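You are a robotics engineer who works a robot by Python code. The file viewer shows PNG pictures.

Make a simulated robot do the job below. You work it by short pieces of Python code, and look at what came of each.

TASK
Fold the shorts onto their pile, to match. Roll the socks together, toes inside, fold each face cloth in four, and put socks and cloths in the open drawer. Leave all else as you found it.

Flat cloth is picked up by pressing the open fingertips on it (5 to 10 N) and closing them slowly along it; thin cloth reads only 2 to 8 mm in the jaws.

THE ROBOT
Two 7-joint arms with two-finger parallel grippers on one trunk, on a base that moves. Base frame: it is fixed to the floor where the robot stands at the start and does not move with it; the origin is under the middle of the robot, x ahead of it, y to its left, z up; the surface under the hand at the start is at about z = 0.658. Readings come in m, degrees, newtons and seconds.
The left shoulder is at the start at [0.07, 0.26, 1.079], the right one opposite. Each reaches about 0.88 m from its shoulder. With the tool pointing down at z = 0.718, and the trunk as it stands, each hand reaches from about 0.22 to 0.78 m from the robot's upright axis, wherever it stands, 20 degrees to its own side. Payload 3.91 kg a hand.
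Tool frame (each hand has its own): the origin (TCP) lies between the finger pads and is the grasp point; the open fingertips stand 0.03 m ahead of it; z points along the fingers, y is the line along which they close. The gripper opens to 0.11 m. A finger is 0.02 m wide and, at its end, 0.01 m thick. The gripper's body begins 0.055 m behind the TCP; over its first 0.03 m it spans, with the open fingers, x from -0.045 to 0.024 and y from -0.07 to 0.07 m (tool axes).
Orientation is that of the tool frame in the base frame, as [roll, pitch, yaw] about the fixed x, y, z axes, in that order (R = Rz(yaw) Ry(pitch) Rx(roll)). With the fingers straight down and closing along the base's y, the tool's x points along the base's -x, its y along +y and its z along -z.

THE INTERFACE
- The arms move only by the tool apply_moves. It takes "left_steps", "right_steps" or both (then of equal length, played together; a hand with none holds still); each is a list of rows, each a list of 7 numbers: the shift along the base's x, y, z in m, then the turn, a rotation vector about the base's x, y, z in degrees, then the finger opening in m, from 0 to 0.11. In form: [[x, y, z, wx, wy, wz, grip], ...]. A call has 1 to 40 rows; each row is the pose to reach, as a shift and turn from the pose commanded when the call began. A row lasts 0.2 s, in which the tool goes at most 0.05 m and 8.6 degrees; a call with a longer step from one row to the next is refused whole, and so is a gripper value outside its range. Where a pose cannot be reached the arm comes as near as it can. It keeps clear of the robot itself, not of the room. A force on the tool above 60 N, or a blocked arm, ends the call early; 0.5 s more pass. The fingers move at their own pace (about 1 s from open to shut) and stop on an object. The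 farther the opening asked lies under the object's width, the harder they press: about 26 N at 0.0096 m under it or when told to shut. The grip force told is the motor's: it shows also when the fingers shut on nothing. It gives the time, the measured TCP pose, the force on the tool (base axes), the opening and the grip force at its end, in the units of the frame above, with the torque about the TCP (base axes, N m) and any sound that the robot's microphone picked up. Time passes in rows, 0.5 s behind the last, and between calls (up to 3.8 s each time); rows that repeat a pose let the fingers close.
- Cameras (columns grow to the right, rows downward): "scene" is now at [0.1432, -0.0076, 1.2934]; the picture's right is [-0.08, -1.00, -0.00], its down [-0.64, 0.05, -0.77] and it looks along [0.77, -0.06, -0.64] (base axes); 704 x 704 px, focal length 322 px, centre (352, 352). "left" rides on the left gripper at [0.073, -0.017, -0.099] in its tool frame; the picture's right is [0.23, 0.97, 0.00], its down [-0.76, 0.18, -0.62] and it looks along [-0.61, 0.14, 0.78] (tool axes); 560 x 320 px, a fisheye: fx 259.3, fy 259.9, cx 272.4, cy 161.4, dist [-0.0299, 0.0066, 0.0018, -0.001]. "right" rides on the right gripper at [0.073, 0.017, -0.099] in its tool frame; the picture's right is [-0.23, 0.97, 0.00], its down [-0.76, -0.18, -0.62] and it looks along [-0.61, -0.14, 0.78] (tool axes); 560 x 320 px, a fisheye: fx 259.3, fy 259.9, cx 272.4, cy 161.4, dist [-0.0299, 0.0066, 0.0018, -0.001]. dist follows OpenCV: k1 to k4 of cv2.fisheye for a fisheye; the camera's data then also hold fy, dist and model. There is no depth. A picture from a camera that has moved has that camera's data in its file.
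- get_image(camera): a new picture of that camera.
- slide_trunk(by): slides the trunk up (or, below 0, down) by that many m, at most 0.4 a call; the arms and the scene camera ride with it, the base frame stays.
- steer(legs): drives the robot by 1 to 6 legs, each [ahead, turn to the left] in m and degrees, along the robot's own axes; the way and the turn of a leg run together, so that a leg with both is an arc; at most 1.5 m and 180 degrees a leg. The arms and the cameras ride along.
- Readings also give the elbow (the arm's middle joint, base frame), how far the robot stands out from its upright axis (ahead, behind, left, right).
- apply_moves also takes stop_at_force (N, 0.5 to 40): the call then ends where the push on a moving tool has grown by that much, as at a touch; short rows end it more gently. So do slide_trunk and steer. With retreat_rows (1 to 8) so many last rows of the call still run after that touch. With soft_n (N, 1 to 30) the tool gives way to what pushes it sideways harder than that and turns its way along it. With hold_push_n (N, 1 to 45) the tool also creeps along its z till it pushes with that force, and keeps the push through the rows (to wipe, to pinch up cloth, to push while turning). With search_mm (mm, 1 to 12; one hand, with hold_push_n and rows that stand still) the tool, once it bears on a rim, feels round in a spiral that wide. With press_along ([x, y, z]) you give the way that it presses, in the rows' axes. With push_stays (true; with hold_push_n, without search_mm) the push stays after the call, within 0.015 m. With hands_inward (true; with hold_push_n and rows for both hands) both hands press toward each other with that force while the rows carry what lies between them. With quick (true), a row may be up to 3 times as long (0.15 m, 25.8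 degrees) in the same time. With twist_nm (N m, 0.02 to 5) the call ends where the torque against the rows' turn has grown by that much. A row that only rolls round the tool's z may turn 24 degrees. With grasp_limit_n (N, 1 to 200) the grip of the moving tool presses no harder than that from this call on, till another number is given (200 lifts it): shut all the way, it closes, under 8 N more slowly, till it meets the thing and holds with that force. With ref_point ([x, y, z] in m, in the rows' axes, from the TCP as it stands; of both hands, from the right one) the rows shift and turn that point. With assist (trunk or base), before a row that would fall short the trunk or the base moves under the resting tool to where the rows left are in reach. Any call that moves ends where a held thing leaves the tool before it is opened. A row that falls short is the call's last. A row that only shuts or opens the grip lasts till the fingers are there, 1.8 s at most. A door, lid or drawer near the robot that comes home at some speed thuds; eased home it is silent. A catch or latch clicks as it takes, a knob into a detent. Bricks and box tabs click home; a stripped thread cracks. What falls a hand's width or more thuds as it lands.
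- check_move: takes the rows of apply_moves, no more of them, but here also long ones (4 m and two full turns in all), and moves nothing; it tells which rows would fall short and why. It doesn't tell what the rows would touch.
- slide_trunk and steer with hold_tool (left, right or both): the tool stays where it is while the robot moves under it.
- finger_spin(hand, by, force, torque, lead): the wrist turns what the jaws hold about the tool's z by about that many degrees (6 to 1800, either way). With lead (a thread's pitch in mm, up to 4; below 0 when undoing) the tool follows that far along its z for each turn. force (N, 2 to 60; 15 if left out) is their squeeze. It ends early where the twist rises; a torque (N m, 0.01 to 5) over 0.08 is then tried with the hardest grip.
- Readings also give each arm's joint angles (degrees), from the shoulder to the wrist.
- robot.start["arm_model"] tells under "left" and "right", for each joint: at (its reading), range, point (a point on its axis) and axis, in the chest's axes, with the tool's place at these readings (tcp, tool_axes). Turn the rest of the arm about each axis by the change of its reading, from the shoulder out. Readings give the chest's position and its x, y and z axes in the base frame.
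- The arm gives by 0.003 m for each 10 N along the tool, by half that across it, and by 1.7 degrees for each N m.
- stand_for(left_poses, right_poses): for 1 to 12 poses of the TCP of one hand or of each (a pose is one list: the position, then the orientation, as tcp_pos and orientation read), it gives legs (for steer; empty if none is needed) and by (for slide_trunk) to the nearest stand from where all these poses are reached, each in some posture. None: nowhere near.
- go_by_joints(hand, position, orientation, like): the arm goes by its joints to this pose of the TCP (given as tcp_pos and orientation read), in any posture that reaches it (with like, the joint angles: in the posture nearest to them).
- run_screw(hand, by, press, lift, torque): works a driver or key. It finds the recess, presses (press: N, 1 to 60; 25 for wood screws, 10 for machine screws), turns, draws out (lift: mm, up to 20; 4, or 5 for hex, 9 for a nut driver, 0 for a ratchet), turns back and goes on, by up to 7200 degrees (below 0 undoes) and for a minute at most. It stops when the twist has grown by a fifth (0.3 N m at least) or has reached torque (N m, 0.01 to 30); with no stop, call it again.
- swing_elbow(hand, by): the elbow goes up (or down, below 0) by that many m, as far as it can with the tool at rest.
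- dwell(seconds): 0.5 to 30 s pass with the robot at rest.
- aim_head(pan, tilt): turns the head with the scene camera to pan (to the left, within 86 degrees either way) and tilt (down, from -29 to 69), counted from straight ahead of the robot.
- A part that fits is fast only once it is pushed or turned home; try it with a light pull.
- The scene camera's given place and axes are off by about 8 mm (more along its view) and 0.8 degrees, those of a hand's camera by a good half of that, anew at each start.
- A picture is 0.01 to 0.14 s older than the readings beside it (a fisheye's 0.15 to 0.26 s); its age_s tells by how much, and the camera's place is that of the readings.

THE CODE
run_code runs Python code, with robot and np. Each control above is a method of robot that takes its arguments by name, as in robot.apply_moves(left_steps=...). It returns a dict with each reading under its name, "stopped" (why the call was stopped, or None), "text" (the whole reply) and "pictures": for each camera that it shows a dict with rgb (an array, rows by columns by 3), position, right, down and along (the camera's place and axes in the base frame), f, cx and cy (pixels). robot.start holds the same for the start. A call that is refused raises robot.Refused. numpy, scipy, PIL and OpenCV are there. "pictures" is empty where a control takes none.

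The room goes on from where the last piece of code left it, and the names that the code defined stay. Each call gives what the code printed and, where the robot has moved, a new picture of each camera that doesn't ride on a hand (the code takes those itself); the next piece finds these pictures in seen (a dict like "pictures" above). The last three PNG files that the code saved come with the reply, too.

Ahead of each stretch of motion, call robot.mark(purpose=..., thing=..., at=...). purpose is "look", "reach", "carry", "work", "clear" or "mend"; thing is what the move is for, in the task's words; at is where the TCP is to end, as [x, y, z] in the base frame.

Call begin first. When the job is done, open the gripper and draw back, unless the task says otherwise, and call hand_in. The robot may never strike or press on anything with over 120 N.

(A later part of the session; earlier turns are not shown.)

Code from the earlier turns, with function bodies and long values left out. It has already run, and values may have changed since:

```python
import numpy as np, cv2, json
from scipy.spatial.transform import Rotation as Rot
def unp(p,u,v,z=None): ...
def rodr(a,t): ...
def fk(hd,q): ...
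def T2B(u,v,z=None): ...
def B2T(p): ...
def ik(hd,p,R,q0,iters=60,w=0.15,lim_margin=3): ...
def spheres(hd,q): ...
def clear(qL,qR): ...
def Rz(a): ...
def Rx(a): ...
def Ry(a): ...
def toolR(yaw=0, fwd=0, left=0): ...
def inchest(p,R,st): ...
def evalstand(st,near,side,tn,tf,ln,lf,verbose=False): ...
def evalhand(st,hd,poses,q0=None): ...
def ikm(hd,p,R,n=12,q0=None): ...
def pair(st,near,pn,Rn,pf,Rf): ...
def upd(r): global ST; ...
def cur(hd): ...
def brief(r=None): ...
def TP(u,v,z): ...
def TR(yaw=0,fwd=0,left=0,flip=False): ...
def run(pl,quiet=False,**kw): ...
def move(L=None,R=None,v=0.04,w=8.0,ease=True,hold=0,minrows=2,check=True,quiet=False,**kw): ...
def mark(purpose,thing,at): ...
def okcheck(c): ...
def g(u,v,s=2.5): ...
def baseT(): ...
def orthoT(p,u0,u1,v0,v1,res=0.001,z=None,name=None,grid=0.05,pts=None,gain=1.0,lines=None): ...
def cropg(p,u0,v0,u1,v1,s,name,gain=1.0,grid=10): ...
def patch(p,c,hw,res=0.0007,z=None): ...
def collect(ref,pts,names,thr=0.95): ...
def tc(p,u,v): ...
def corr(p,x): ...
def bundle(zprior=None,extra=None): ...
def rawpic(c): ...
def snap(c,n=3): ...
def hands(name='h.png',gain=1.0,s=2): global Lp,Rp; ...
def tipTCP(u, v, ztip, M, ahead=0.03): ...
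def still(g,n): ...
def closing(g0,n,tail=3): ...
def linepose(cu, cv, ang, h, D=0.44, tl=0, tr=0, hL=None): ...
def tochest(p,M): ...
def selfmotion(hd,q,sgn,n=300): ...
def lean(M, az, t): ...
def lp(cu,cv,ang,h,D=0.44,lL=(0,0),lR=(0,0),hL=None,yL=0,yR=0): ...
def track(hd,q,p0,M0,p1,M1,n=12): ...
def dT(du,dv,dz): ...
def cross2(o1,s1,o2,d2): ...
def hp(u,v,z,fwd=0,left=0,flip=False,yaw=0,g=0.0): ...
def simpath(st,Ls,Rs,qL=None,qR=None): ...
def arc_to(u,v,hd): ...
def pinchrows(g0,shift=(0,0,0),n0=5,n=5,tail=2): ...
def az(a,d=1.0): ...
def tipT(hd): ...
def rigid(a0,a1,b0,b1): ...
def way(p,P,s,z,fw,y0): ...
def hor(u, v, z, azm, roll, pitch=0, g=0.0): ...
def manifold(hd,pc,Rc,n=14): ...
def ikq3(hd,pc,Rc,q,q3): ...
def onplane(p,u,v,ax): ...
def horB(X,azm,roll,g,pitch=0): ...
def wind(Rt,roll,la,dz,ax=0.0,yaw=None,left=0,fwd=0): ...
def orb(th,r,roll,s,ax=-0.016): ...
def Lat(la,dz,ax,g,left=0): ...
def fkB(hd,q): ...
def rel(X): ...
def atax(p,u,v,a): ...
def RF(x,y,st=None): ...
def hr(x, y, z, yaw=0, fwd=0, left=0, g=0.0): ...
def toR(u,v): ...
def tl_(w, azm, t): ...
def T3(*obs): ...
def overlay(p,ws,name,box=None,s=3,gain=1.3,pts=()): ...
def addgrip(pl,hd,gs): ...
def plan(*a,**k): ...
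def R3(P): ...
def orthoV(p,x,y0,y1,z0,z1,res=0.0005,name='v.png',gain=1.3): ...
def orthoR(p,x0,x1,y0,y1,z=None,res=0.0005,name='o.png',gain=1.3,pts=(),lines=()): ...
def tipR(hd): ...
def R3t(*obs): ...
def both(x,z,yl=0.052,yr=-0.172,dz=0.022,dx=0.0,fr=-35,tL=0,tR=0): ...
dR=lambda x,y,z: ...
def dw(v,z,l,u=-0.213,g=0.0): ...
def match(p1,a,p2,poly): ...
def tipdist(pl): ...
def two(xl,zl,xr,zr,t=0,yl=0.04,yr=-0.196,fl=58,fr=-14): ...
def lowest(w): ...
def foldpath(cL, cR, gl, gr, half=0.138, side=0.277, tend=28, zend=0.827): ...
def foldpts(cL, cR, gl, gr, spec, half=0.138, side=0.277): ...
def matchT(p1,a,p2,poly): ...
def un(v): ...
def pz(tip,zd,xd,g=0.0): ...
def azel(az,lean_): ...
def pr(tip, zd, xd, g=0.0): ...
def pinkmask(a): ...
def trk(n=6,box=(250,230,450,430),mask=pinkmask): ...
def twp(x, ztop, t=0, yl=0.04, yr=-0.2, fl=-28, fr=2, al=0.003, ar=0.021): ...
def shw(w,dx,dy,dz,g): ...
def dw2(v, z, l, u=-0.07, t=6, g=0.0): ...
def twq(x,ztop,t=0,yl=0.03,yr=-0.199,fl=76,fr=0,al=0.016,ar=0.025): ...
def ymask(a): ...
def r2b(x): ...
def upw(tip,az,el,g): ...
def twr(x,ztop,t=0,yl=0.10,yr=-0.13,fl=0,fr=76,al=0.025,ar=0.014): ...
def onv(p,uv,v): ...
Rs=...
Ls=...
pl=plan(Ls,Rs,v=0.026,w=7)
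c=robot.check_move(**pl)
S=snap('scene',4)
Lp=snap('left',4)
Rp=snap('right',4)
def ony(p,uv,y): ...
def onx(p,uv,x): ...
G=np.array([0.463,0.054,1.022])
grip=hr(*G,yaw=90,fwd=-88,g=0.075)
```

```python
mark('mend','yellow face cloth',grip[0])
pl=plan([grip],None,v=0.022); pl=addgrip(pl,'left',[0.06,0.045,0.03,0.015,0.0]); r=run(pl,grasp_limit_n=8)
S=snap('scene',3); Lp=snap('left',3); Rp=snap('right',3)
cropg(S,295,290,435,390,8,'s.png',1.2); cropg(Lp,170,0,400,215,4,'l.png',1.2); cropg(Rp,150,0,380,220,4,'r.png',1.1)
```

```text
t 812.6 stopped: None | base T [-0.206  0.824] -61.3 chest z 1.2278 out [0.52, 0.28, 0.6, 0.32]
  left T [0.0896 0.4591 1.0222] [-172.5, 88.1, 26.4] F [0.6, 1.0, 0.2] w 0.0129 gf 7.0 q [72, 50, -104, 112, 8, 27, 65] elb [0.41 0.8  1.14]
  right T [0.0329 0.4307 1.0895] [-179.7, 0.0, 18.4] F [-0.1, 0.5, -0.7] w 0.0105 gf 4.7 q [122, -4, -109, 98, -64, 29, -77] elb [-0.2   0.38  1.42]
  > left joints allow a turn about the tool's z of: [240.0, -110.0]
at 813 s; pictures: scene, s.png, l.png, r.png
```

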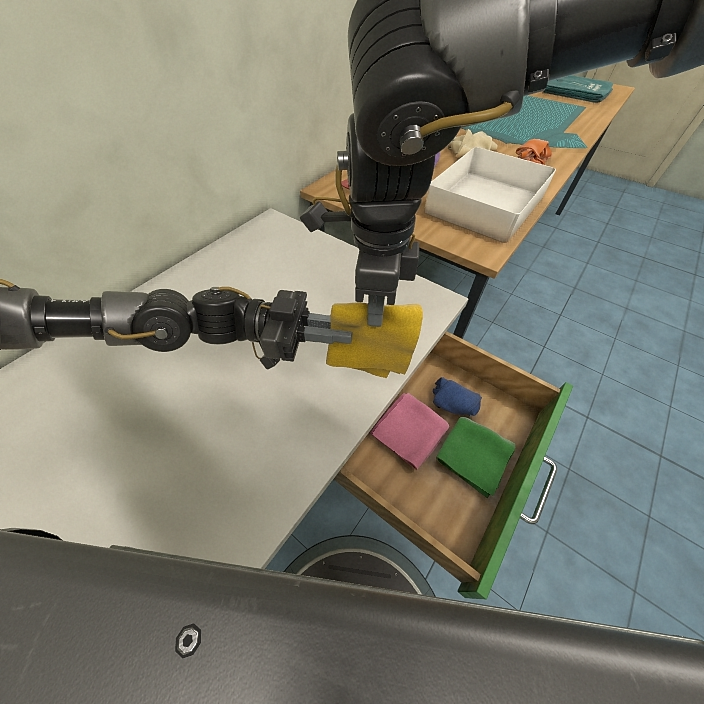

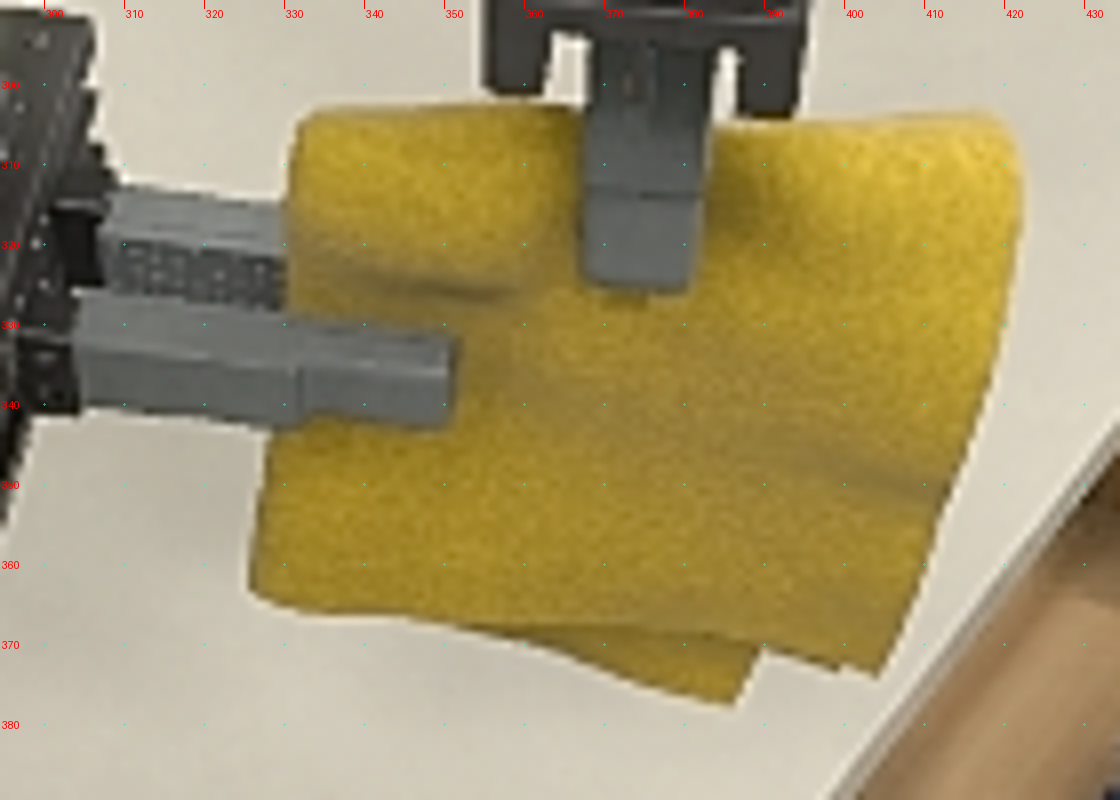

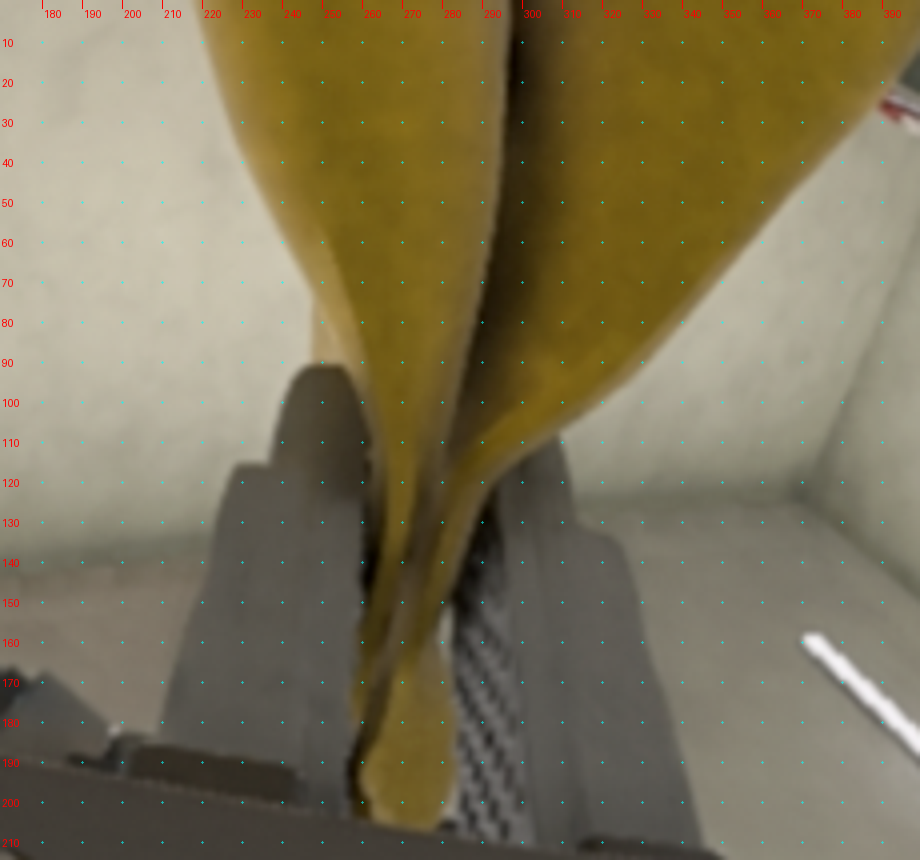

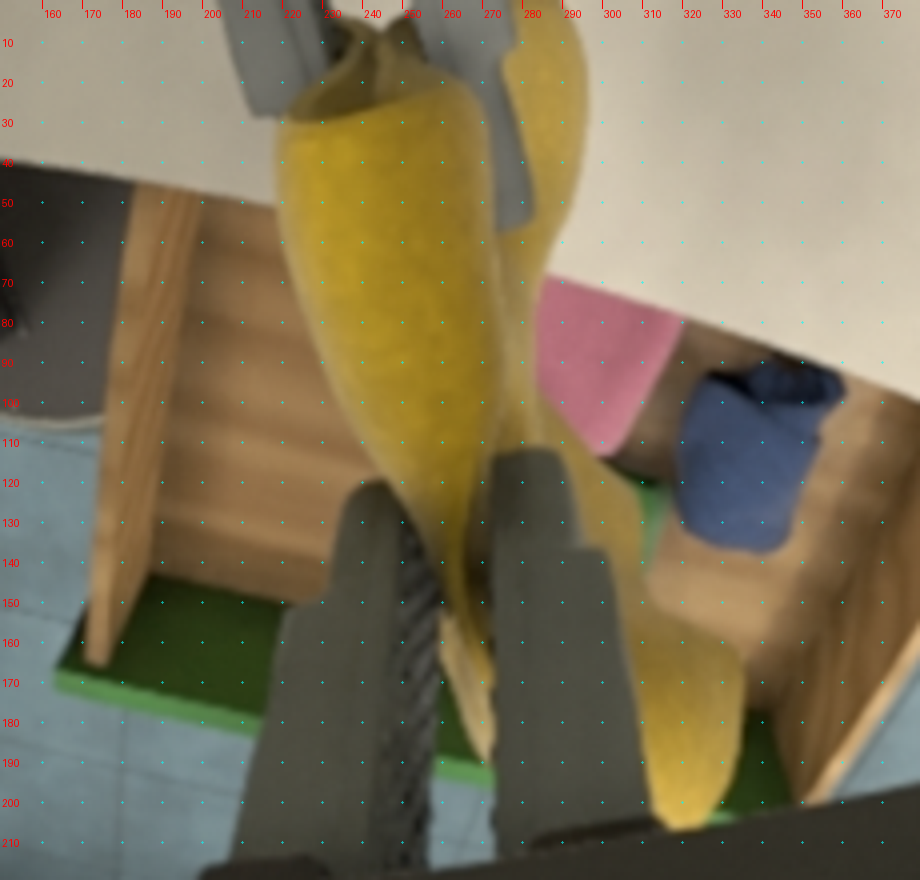

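```python
cl,cr=cur('left'),cur('right'); piv=r2b([0.46,0.02,1.022]); ax=dR(1,0,0)
def rigid(w,a,sh,g):
    Q_=Rot.from_rotvec(ax*np.radians(a)).as_matrix(); return (piv+sh+Q_@(w[0]-piv),Q_@w[1],g)
An=[22,44,66,86]
Ls=[rigid(cl,a,dR(0,0.02*a/86,0),0.0) for a in An]; Rs=[rigid(cr,a,dR(0,0.02*a/86,0),0.0) for a in An]
pl=plan(Ls,Rs,v=0.02,w=7); print(len(pl['left_steps']),tipdist(pl))
pl=addgrip(pl,'right',[0.06])
c=robot.check_move(**pl); print(c['text'][:400])
if okcheck(c):
    mark('mend','yellow face cloth',Ls[-1][0]); r=run(pl)
    S=snap('scene',3); Lp=snap('left',3); Rp=snap('right',3)
    cropg(S,295,280,435,400,8,'s.png',1.2); cropg(Lp,170,0,400,215,4,'l.png',1.2); cropg(Rp,150,0,380,220,4,'r.png',1.1)
```

```text
14 [0.051 0.05  0.05  0.051 0.051 0.051 0.051 0.051 0.051 0.051 0.05  0.05
 0.051 0.051]
every row is in reach
t 816.4 stopped: None | base T [-0.206  0.824] -61.3 chest z 1.2279 out [0.52, 0.28, 0.35, 0.56]
  left T [0.0551 0.4401 1.0856] [180.0, 1.7, 19.0] F [0.0, 0.1, -0.4] w 0.0126 gf 6.3 q [124, 7, -113, 108, -60, 26, 102] elb [0.22 0.61 1.43]
  right T [-0.0096  0.4081  1.0276] [-178.6, -86.1, 17.8] F [-0.1, 0.6, 0.3] w 0.0598 gf 0.1 q [69, 43, -97, 113, 2, 19, -115] elb [-0.47  0.28  1.12]
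  > left joints allow a turn about the tool's z of: [280.0, -70.0]
  > right joints allow a turn about the tool's z of: [290.0, -60.0]
at 817 s; pictures: scene, s.png, l.png, r.png
```

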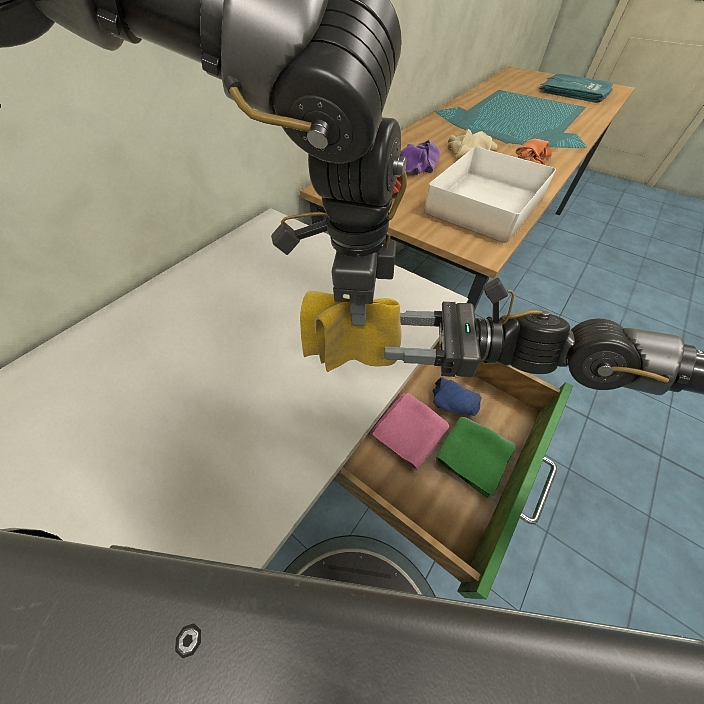

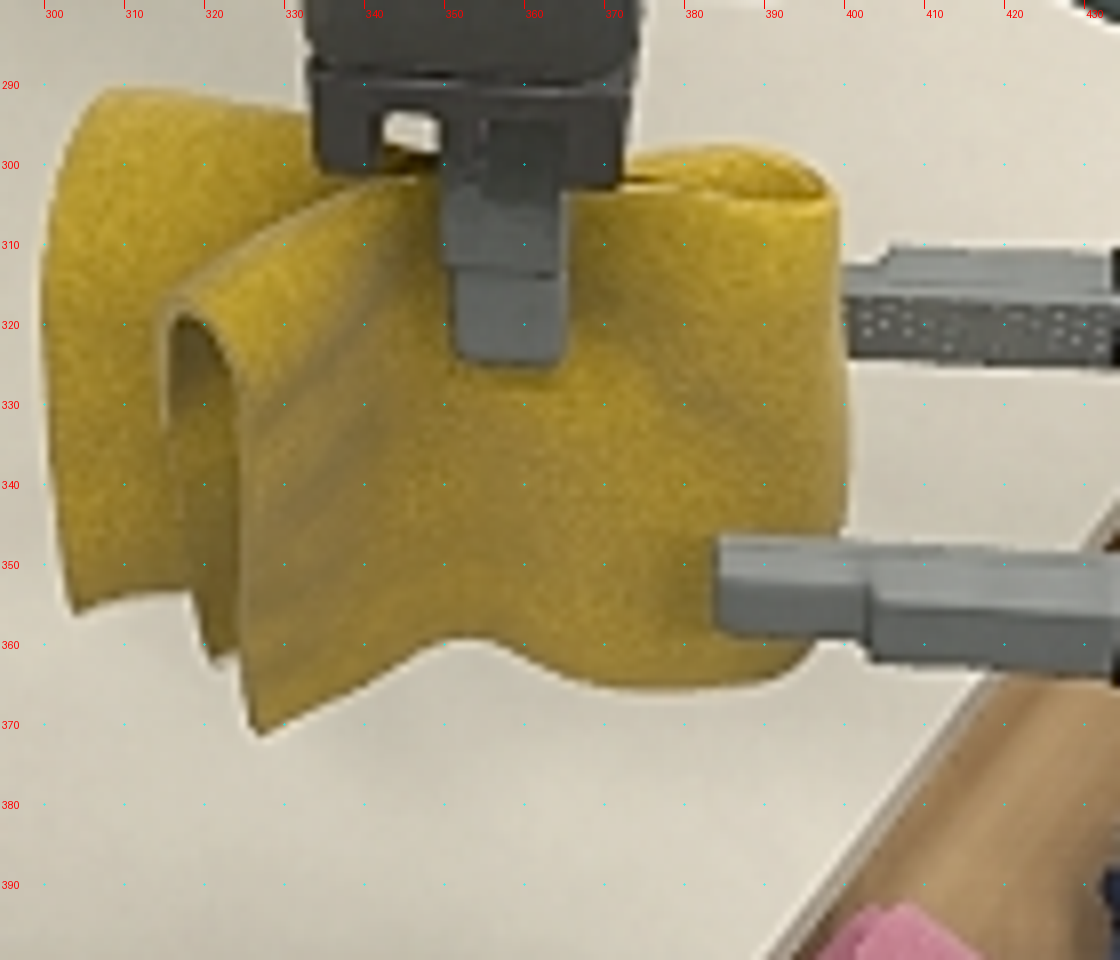

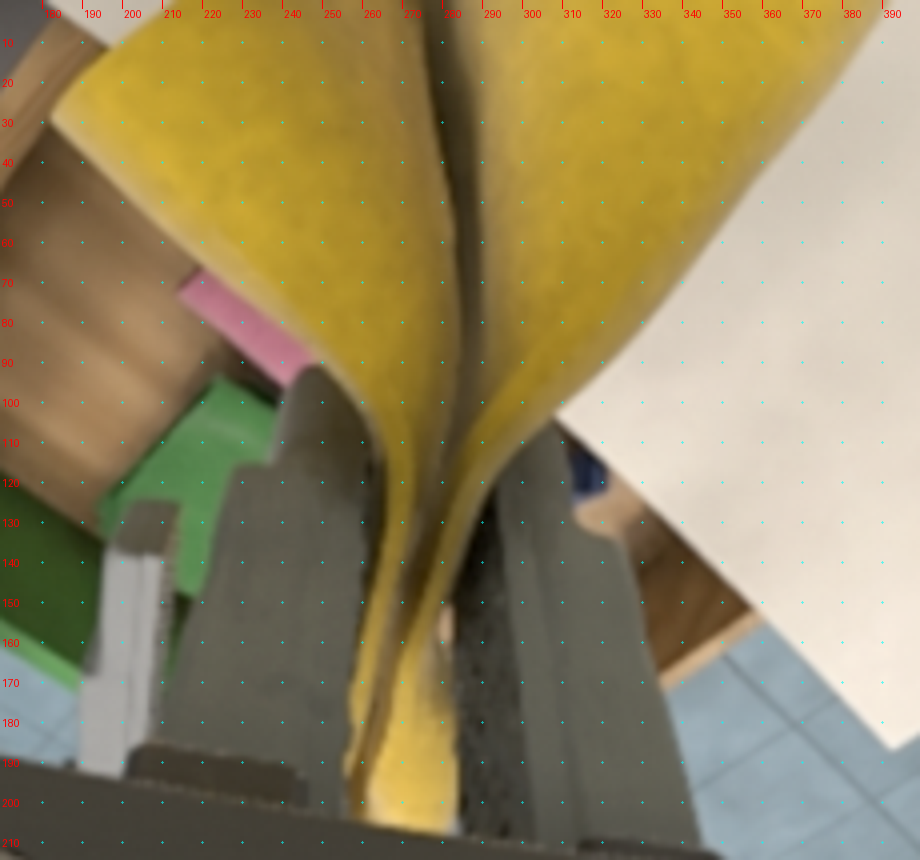

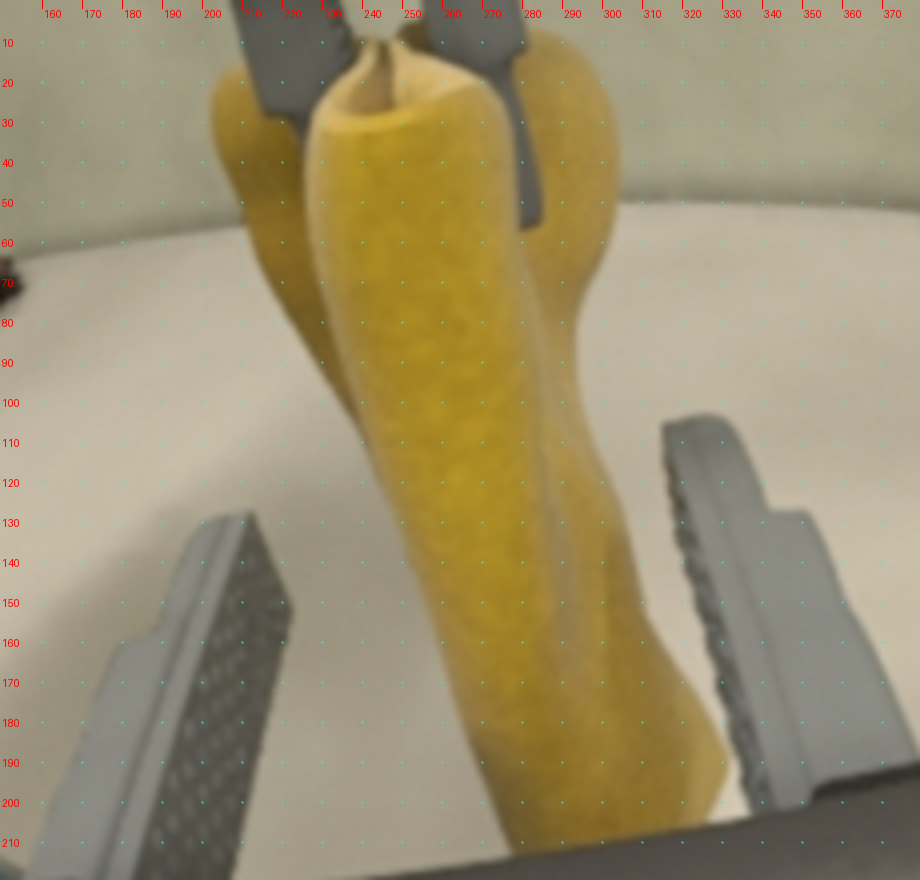

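```python
S=snap('scene',5); Lp=snap('left',3); Rp=snap('right',3)
print('near top',match(S,(318,316.5),Rp,[(212,15),(206,16),(202,22),(202,32)]))
print('far top',match(S,(308,291),Rp,[(280,7),(290,9),(298,17),(303,30)]))
print('near top (left cam)',match(Lp,(182,28),S,[(316,318),(320,318),(324,326),(325,345),(327,371)]))
for uv in [(327,371),(322,363),(304,356)]:
    print(uv,[R3(unp(S,*uv,z)).round(3) for z in (0.945,0.955,0.965)])
print(tipR('left'),tipR('right'))
cropg(S,290,280,420,390,9,'s.png',1.5); hands(gain=1.1)
```

```text
near top (array([0.4243, 0.0951, 1.0915]), 0.0, array([206.3,  16. ]))
far top (array([0.501 , 0.1288, 1.0633]), 0.0001, array([298.2,  17.6]))
near top (left cam) (array([0.4187, 0.0897, 1.0905]), 0.0, array([321.2, 320.4]))
(327, 371) [array([0.432, 0.094, 0.945]), array([0.425, 0.092, 0.955]), array([0.419, 0.09 , 0.965])]
(322, 363) [array([0.447, 0.106, 0.945]), array([0.44 , 0.104, 0.955]), array([0.434, 0.102, 0.965])]
(304, 356) [array([0.458, 0.141, 0.945]), array([0.451, 0.138, 0.955]), array([0.444, 0.135, 0.965])]
[0.4625 0.0435 1.0556] [0.4593 0.0022 1.0256]
at 817 s; pictures: s.png, h.png
```

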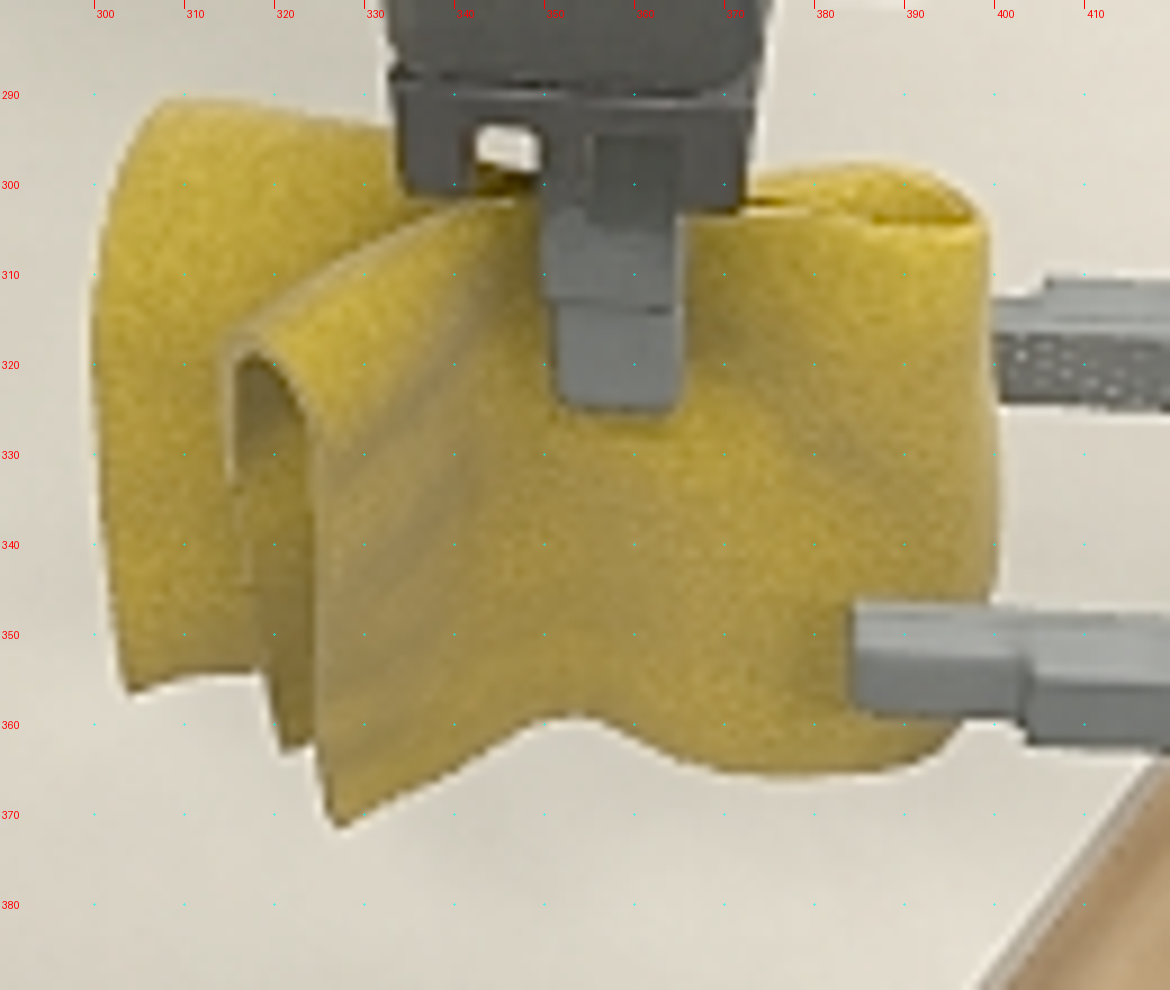

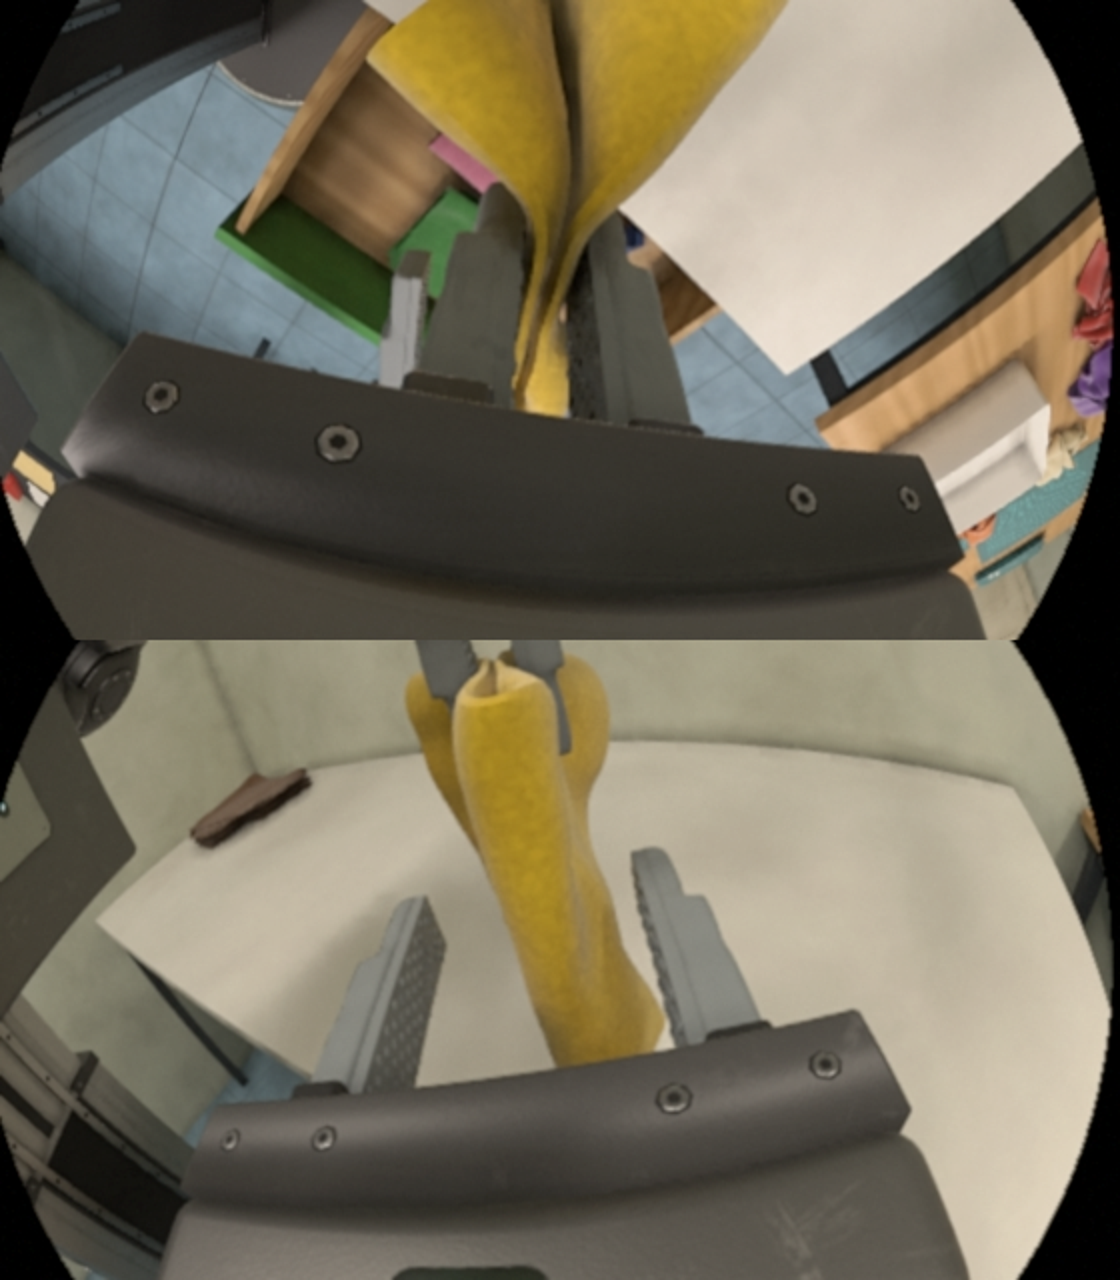

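```python
U0=-0.217
path=[dw(0.47,0.99,14,U0),dw(0.57,0.90,40,U0),dw(0.616,0.85,46,U0),dw(0.616,0.80,45,U0),dw(0.595,0.787,44,U0),dw(0.555,0.779,42,U0),dw(0.52,0.746,39,U0),dw(0.5,0.709,36,U0),dw(0.476,0.70,33,U0),dw(0.44,0.69,30,U0),dw(0.40,0.74,28,U0)]
for h in(-92,-100):
    print(h); simpath((-0.206,0.826,h,1.228),path,[None]*len(path),np.array([124,7,-113,108,-60,26,102.]),np.array([69,60,-97,120,2,19,-115.]))
```

```text
-92
 l [114, 0, -109, 113, -57, 27, 116] e0.000/0 d0.426 elb[0.01 0.4  1.37] [0.086 0.167]
 l [94, 0, -115, 109, -50, 34, 114] e0.000/0 d0.446 elb[0.01 0.37 1.24] [0.072 0.117]
 l [85, -2, -118, 107, -48, 31, 112] e0.000/0 d0.454 elb[-0.    0.37  1.18] [0.083 0.074]
 l [81, -4, -123, 101, -47, 28, 107] e0.000/0 d0.478 elb[-0.01  0.38  1.15] [0.081 0.074]
 l [81, -5, -125, 97, -47, 30, 104] e0.000/0 d0.495 elb[-0.02  0.38  1.15] [0.076 0.094]
 l [82, -5, -127, 90, -48, 33, 99] e0.000/0 d0.518 elb[-0.02  0.38  1.16] [0.068 0.133]
 l [80, -8, -131, 81, -47, 35, 94] e0.000/0 d0.550 elb[-0.04  0.39  1.15] [0.067 0.166]
 l [77, -10, -134, 74, -46, 35, 90] e0.000/0 d0.574 elb[-0.05  0.4   1.13] [0.074 0.166]
 l [77, -11, -136, 70, -46, 35, 89] e0.000/0 d0.586 elb[-0.05  0.4   1.13] [0.075 0.165]
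 l [77, -13, -139, 62, -45, 37, 86] e0.000/0 d0.606 elb[-0.07  0.4   1.12] [0.078 0.161]
 l [84, -12, -138, 64, -47, 41, 85] e0.000/0 d0.601 elb[-0.06  0.39  1.16] [0.069 0.171]
-100
 l [113, 9, -110, 121, -57, 24, 123] e0.000/0 d0.391 elb[0.01 0.36 1.37] [0.141 0.166]
 l [93, 9, -115, 116, -49, 28, 119] e0.000/0 d0.413 elb[0.   0.33 1.24] [0.125 0.114]
 l [84, 7, -118, 114, -46, 25, 117] e0.000/0 d0.425 elb[-0.01  0.34  1.17] [0.129 0.072]
 l [79, 5, -122, 108, -45, 22, 111] e0.000/0 d0.450 elb[-0.02  0.35  1.14] [0.133 0.072]
 l [79, 5, -123, 104, -46, 24, 108] e0.000/0 d0.467 elb[-0.02  0.35  1.14] [0.131 0.092]
 l [81, 5, -125, 98, -46, 27, 104] e0.000/0 d0.489 elb[-0.02  0.35  1.15] [0.13 0.13]
 l [80, 3, -128, 90, -46, 28, 98] e0.000/0 d0.521 elb[-0.03  0.35  1.14] [0.132 0.163]
 l [77, 1, -131, 83, -45, 28, 94] e0.000/0 d0.546 elb[-0.04  0.36  1.12] [0.138 0.181]
 l [77, 0, -132, 80, -45, 27, 93] e0.000/0 d0.557 elb[-0.05  0.36  1.12] [0.14 0.18]
 l [77, -1, -134, 73, -45, 29, 89] e0.000/0 d0.576 elb[-0.06  0.36  1.12] [0.145 0.178]
 l [84, 0, -133, 75, -47, 32, 89] e0.000/0 d0.569 elb[-0.05  0.35  1.17] [0.143 0.187]
at 817 s; pictures: none, as the robot has not moved
```

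```python
Rs=[hr(0.458,-0.07,1.03,yaw=90,fwd=84,g=0.06),hr(0.44,-0.20,1.035,yaw=80,fwd=70,g=0.06),hr(0.42,-0.27,1.03,yaw=70,fwd=55,g=0.06)]
mark('clear','yellow face cloth',Rs[-1][0]); r=move(None,Rs,v=0.035)
mark('carry','yellow face cloth',dw(0.44,0.69,30,U0)[0])
r=upd(robot.steer(legs=[[0.0,-38]])); brief(r)
S=snap('scene',3); cropg(S,290,280,420,390,8,'s.png',1.4)
orthoT(S,-0.34,0.02,0.25,0.65,res=0.0005,z=0.755,name='o.png',gain=1.4); print(tipT('left'))
```

```text
t 820.4 stopped: None | base T [-0.206  0.824] -61.3 chest z 1.2276 out [0.52, 0.28, 0.35, 0.7]
  left T [0.0549 0.4398 1.0856] [180.0, 1.7, 19.0] F [-0.1, 0.1, -0.4] w 0.0126 gf 5.9 q [124, 7, -113, 108, -60, 26, 102] elb [0.22 0.61 1.43]
  right T [-0.2649  0.3225  1.0467] [-180.0, -55.0, -1.6] F [-0.3, 0.7, 0.1] w 0.0598 gf 0.0 q [88, 84, -93, 132, -34, 16, -107] elb [-0.7   0.4   1.22]
  > right joints allow a turn about the tool's z of: [270.0, -60.0]
t 822.8 stopped: None | base T [-0.203  0.823] -99.7 chest z 1.2276 out [0.52, 0.28, 0.35, 0.7]
  left T [-0.2375  0.3592  1.0855] [-179.9, 1.9, -19.5] F [0.0, -0.1, -0.5] w 0.0123 gf 7.0 q [124, 7, -113, 108, -60, 26, 102] elb [0.   0.39 1.43]
  right T [-0.5609  0.4655  1.0469] [180.0, -55.0, -39.8] F [0.4, 0.5, 0.2] w 0.0598 gf 0.1 q [87, 84, -93, 132, -34, 16, -107] elb [-0.85  0.79  1.22]
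[-0.23846823  0.35943396  1.05551654]
at 823 s; pictures: scene, s.png, o.png
```

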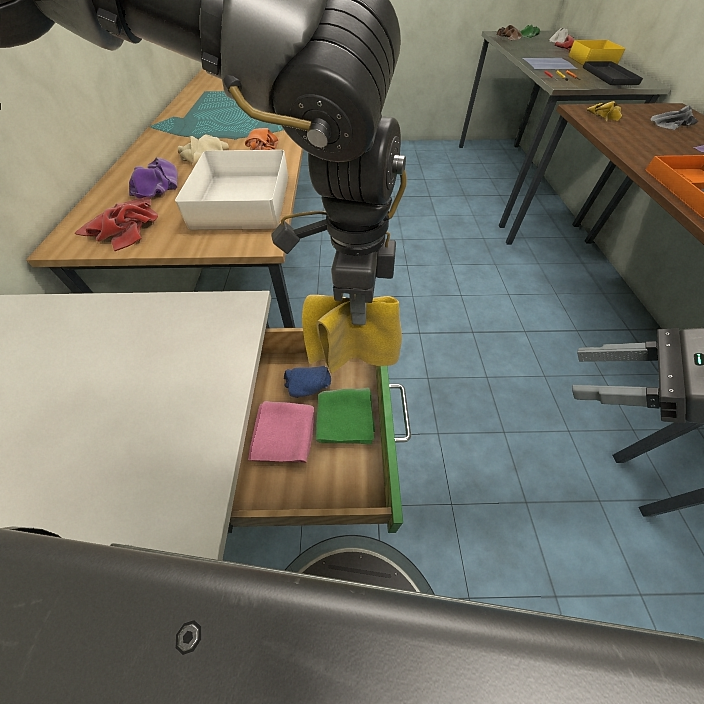

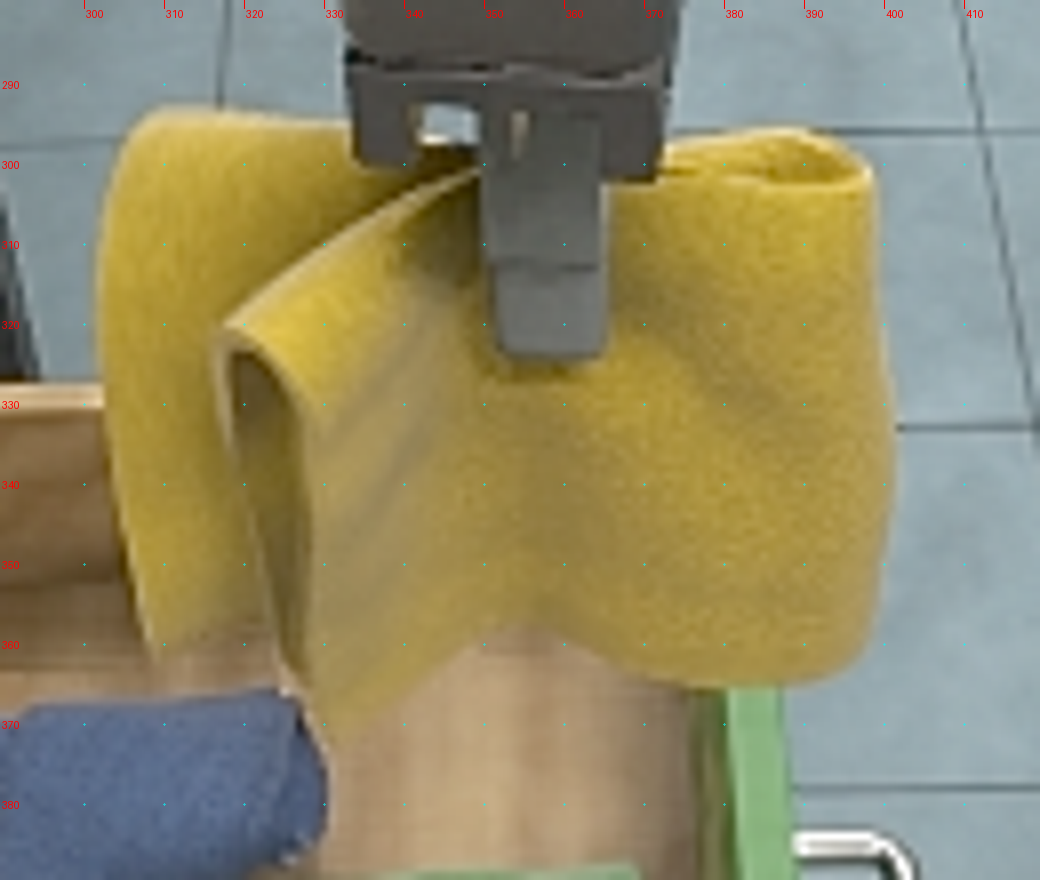

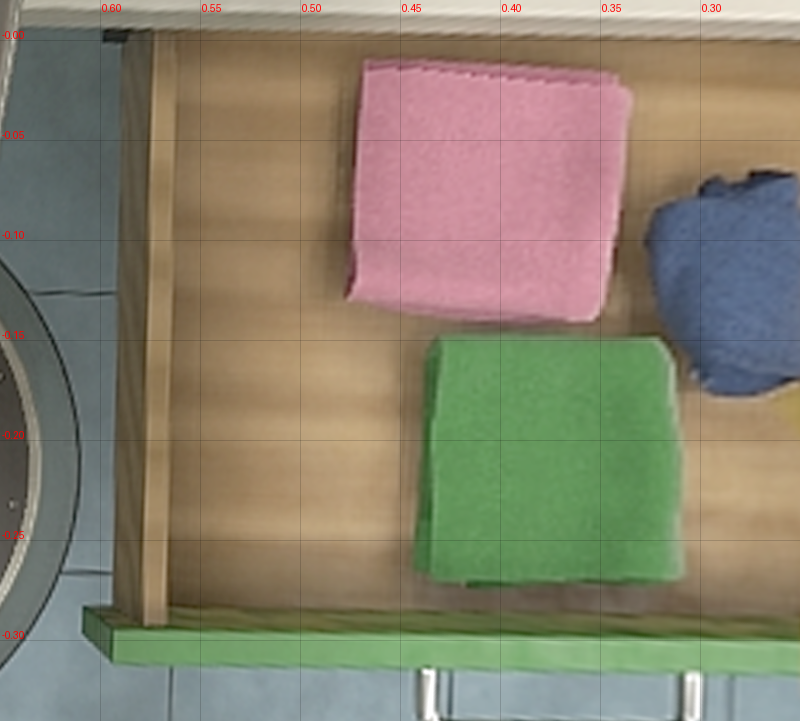

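```python
U0=-0.209
Ls=[dw(0.47,0.99,16,U0-0.01),dw(0.57,0.90,40,U0),dw(0.616,0.85,46,U0),dw(0.616,0.80,45,U0),dw(0.595,0.787,44,U0),dw(0.555,0.779,42,U0)]
pl=plan(Ls,None,v=0.02,w=7); c=robot.check_move(**pl); print(len(pl['left_steps']),c['text'][:400])
if okcheck(c):
    r=run(pl)
    S=snap('scene'); Lp=snap('left'); cropg(S,270,430,430,590,6,'s.png',1.4); cropg(Lp,60,0,500,230,2.5,'l.png',1.2)
```

```text
24 every row is in reach
t 829.5 stopped: None | base T [-0.203  0.823] -99.6 chest z 1.2271 out [0.51, 0.28, 0.34, 0.7]
  left T [-0.2099  0.5358  0.8019] [-137.8, -0.2, -9.9] F [0.6, 0.7, 0.1] w 0.0123 gf 6.8 q [81, 5, -126, 100, -46, 27, 104] elb [-0.02  0.34  1.15]
  right T [-0.5617  0.4659  1.0466] [180.0, -55.0, -39.8] F [0.3, 0.7, 0.0] w 0.0598 gf 0.0 q [88, 84, -93, 132, -34, 16, -107] elb [-0.85  0.79  1.22]
  > left joints allow a turn about the tool's z of: [280.0, -70.0]
at 830 s; pictures: scene, s.png, l.png
```

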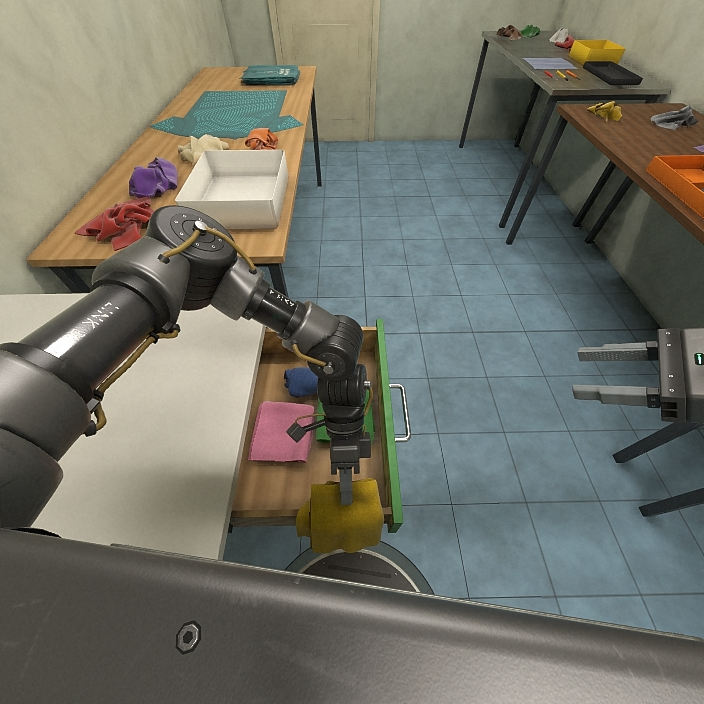

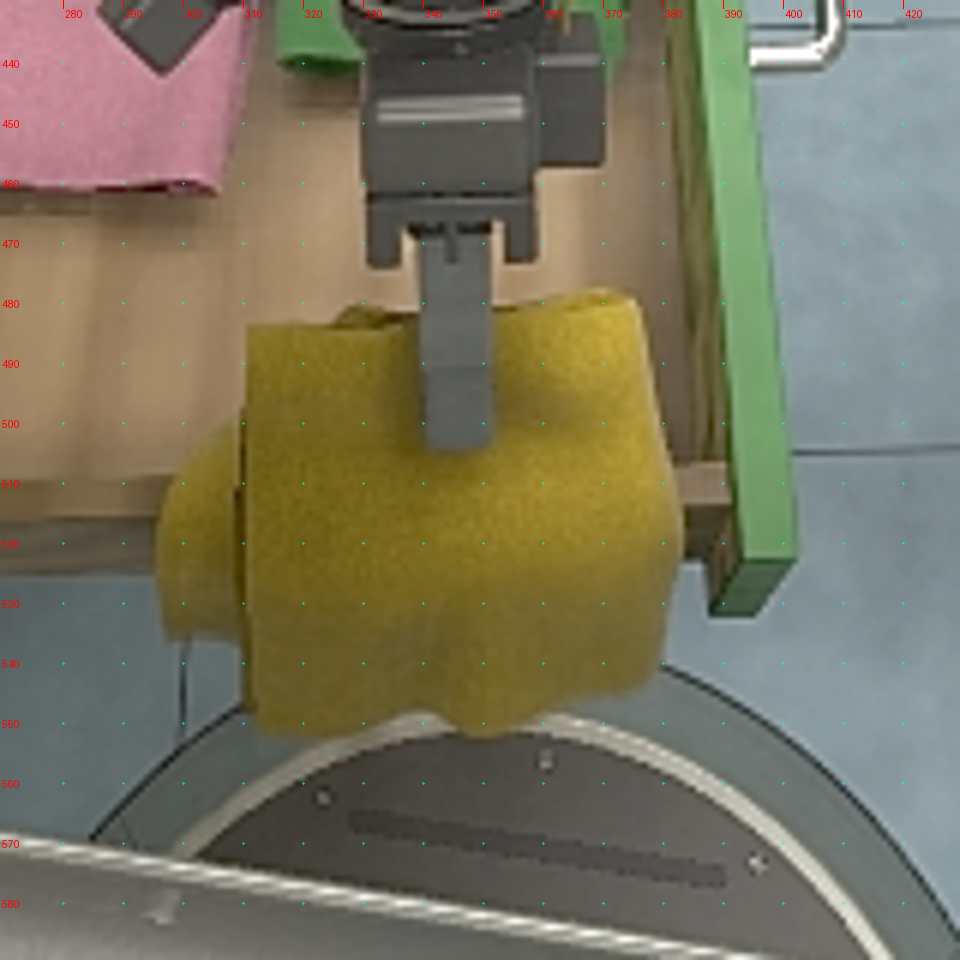

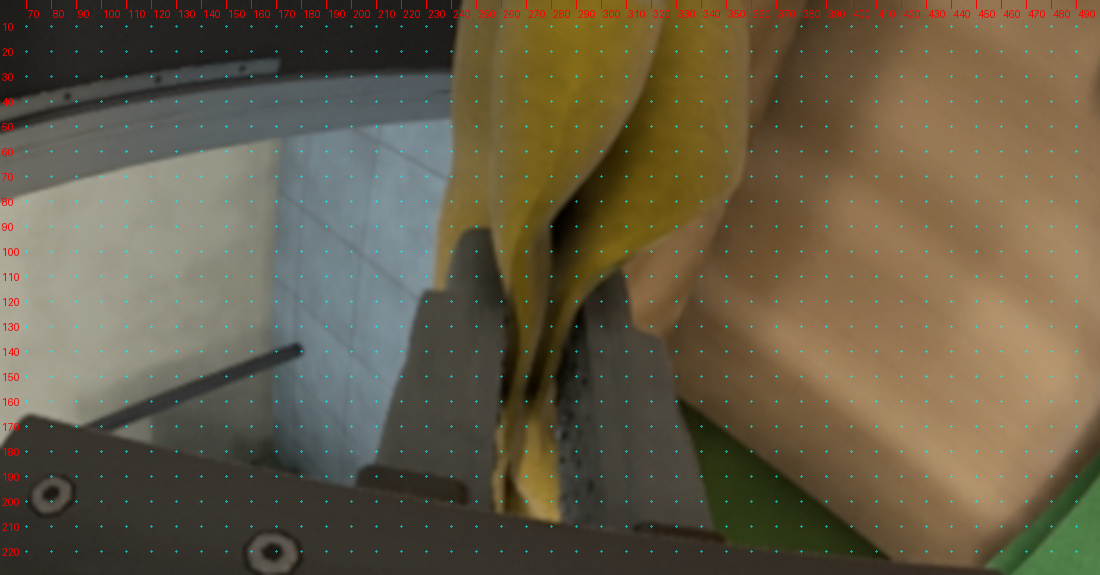

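```python
Ls=[dw(0.52,0.747,40,U0-0.001),dw(0.497,0.712,37,U0-0.002),dw(0.47,0.704,35,U0-0.003),dw(0.436,0.70,33,U0-0.004)]
pl=plan(Ls,None,v=0.015,w=7); c=robot.check_move(**pl); print(len(pl['left_steps']),c['text'][:400])
if okcheck(c):
    r=run(pl)
    S=snap('scene'); Lp=snap('left'); cropg(S,280,410,410,530,8,'s.png',1.5); cropg(Lp,60,0,500,230,2.5,'l.png',1.3)
    orthoT(S,-0.32,-0.06,0.32,0.60,res=0.0003,z=0.672,name='o.png',gain=1.5)
```

```text
12 every row is in reach
t 833.2 stopped: None | base T [-0.203  0.823] -99.6 chest z 1.2282 out [0.56, 0.28, 0.33, 0.7]
  left T [-0.2123  0.4191  0.7249] [-147.0, 0.3, -9.9] F [0.4, 0.3, -0.1] w 0.0119 gf 7.6 q [76, 0, -129, 70, -52, 31, 83] elb [-0.04  0.36  1.12]
  right T [-0.5616  0.4657  1.0467] [180.0, -55.1, -39.8] F [0.3, 0.6, 0.2] w 0.0598 gf 0.1 q [87, 84, -93, 132, -34, 16, -107] elb [-0.85  0.79  1.22]
  > left joints allow a turn about the tool's z of: [270.0, -100.0]
at 833 s; pictures: scene, s.png, l.png, o.png
```

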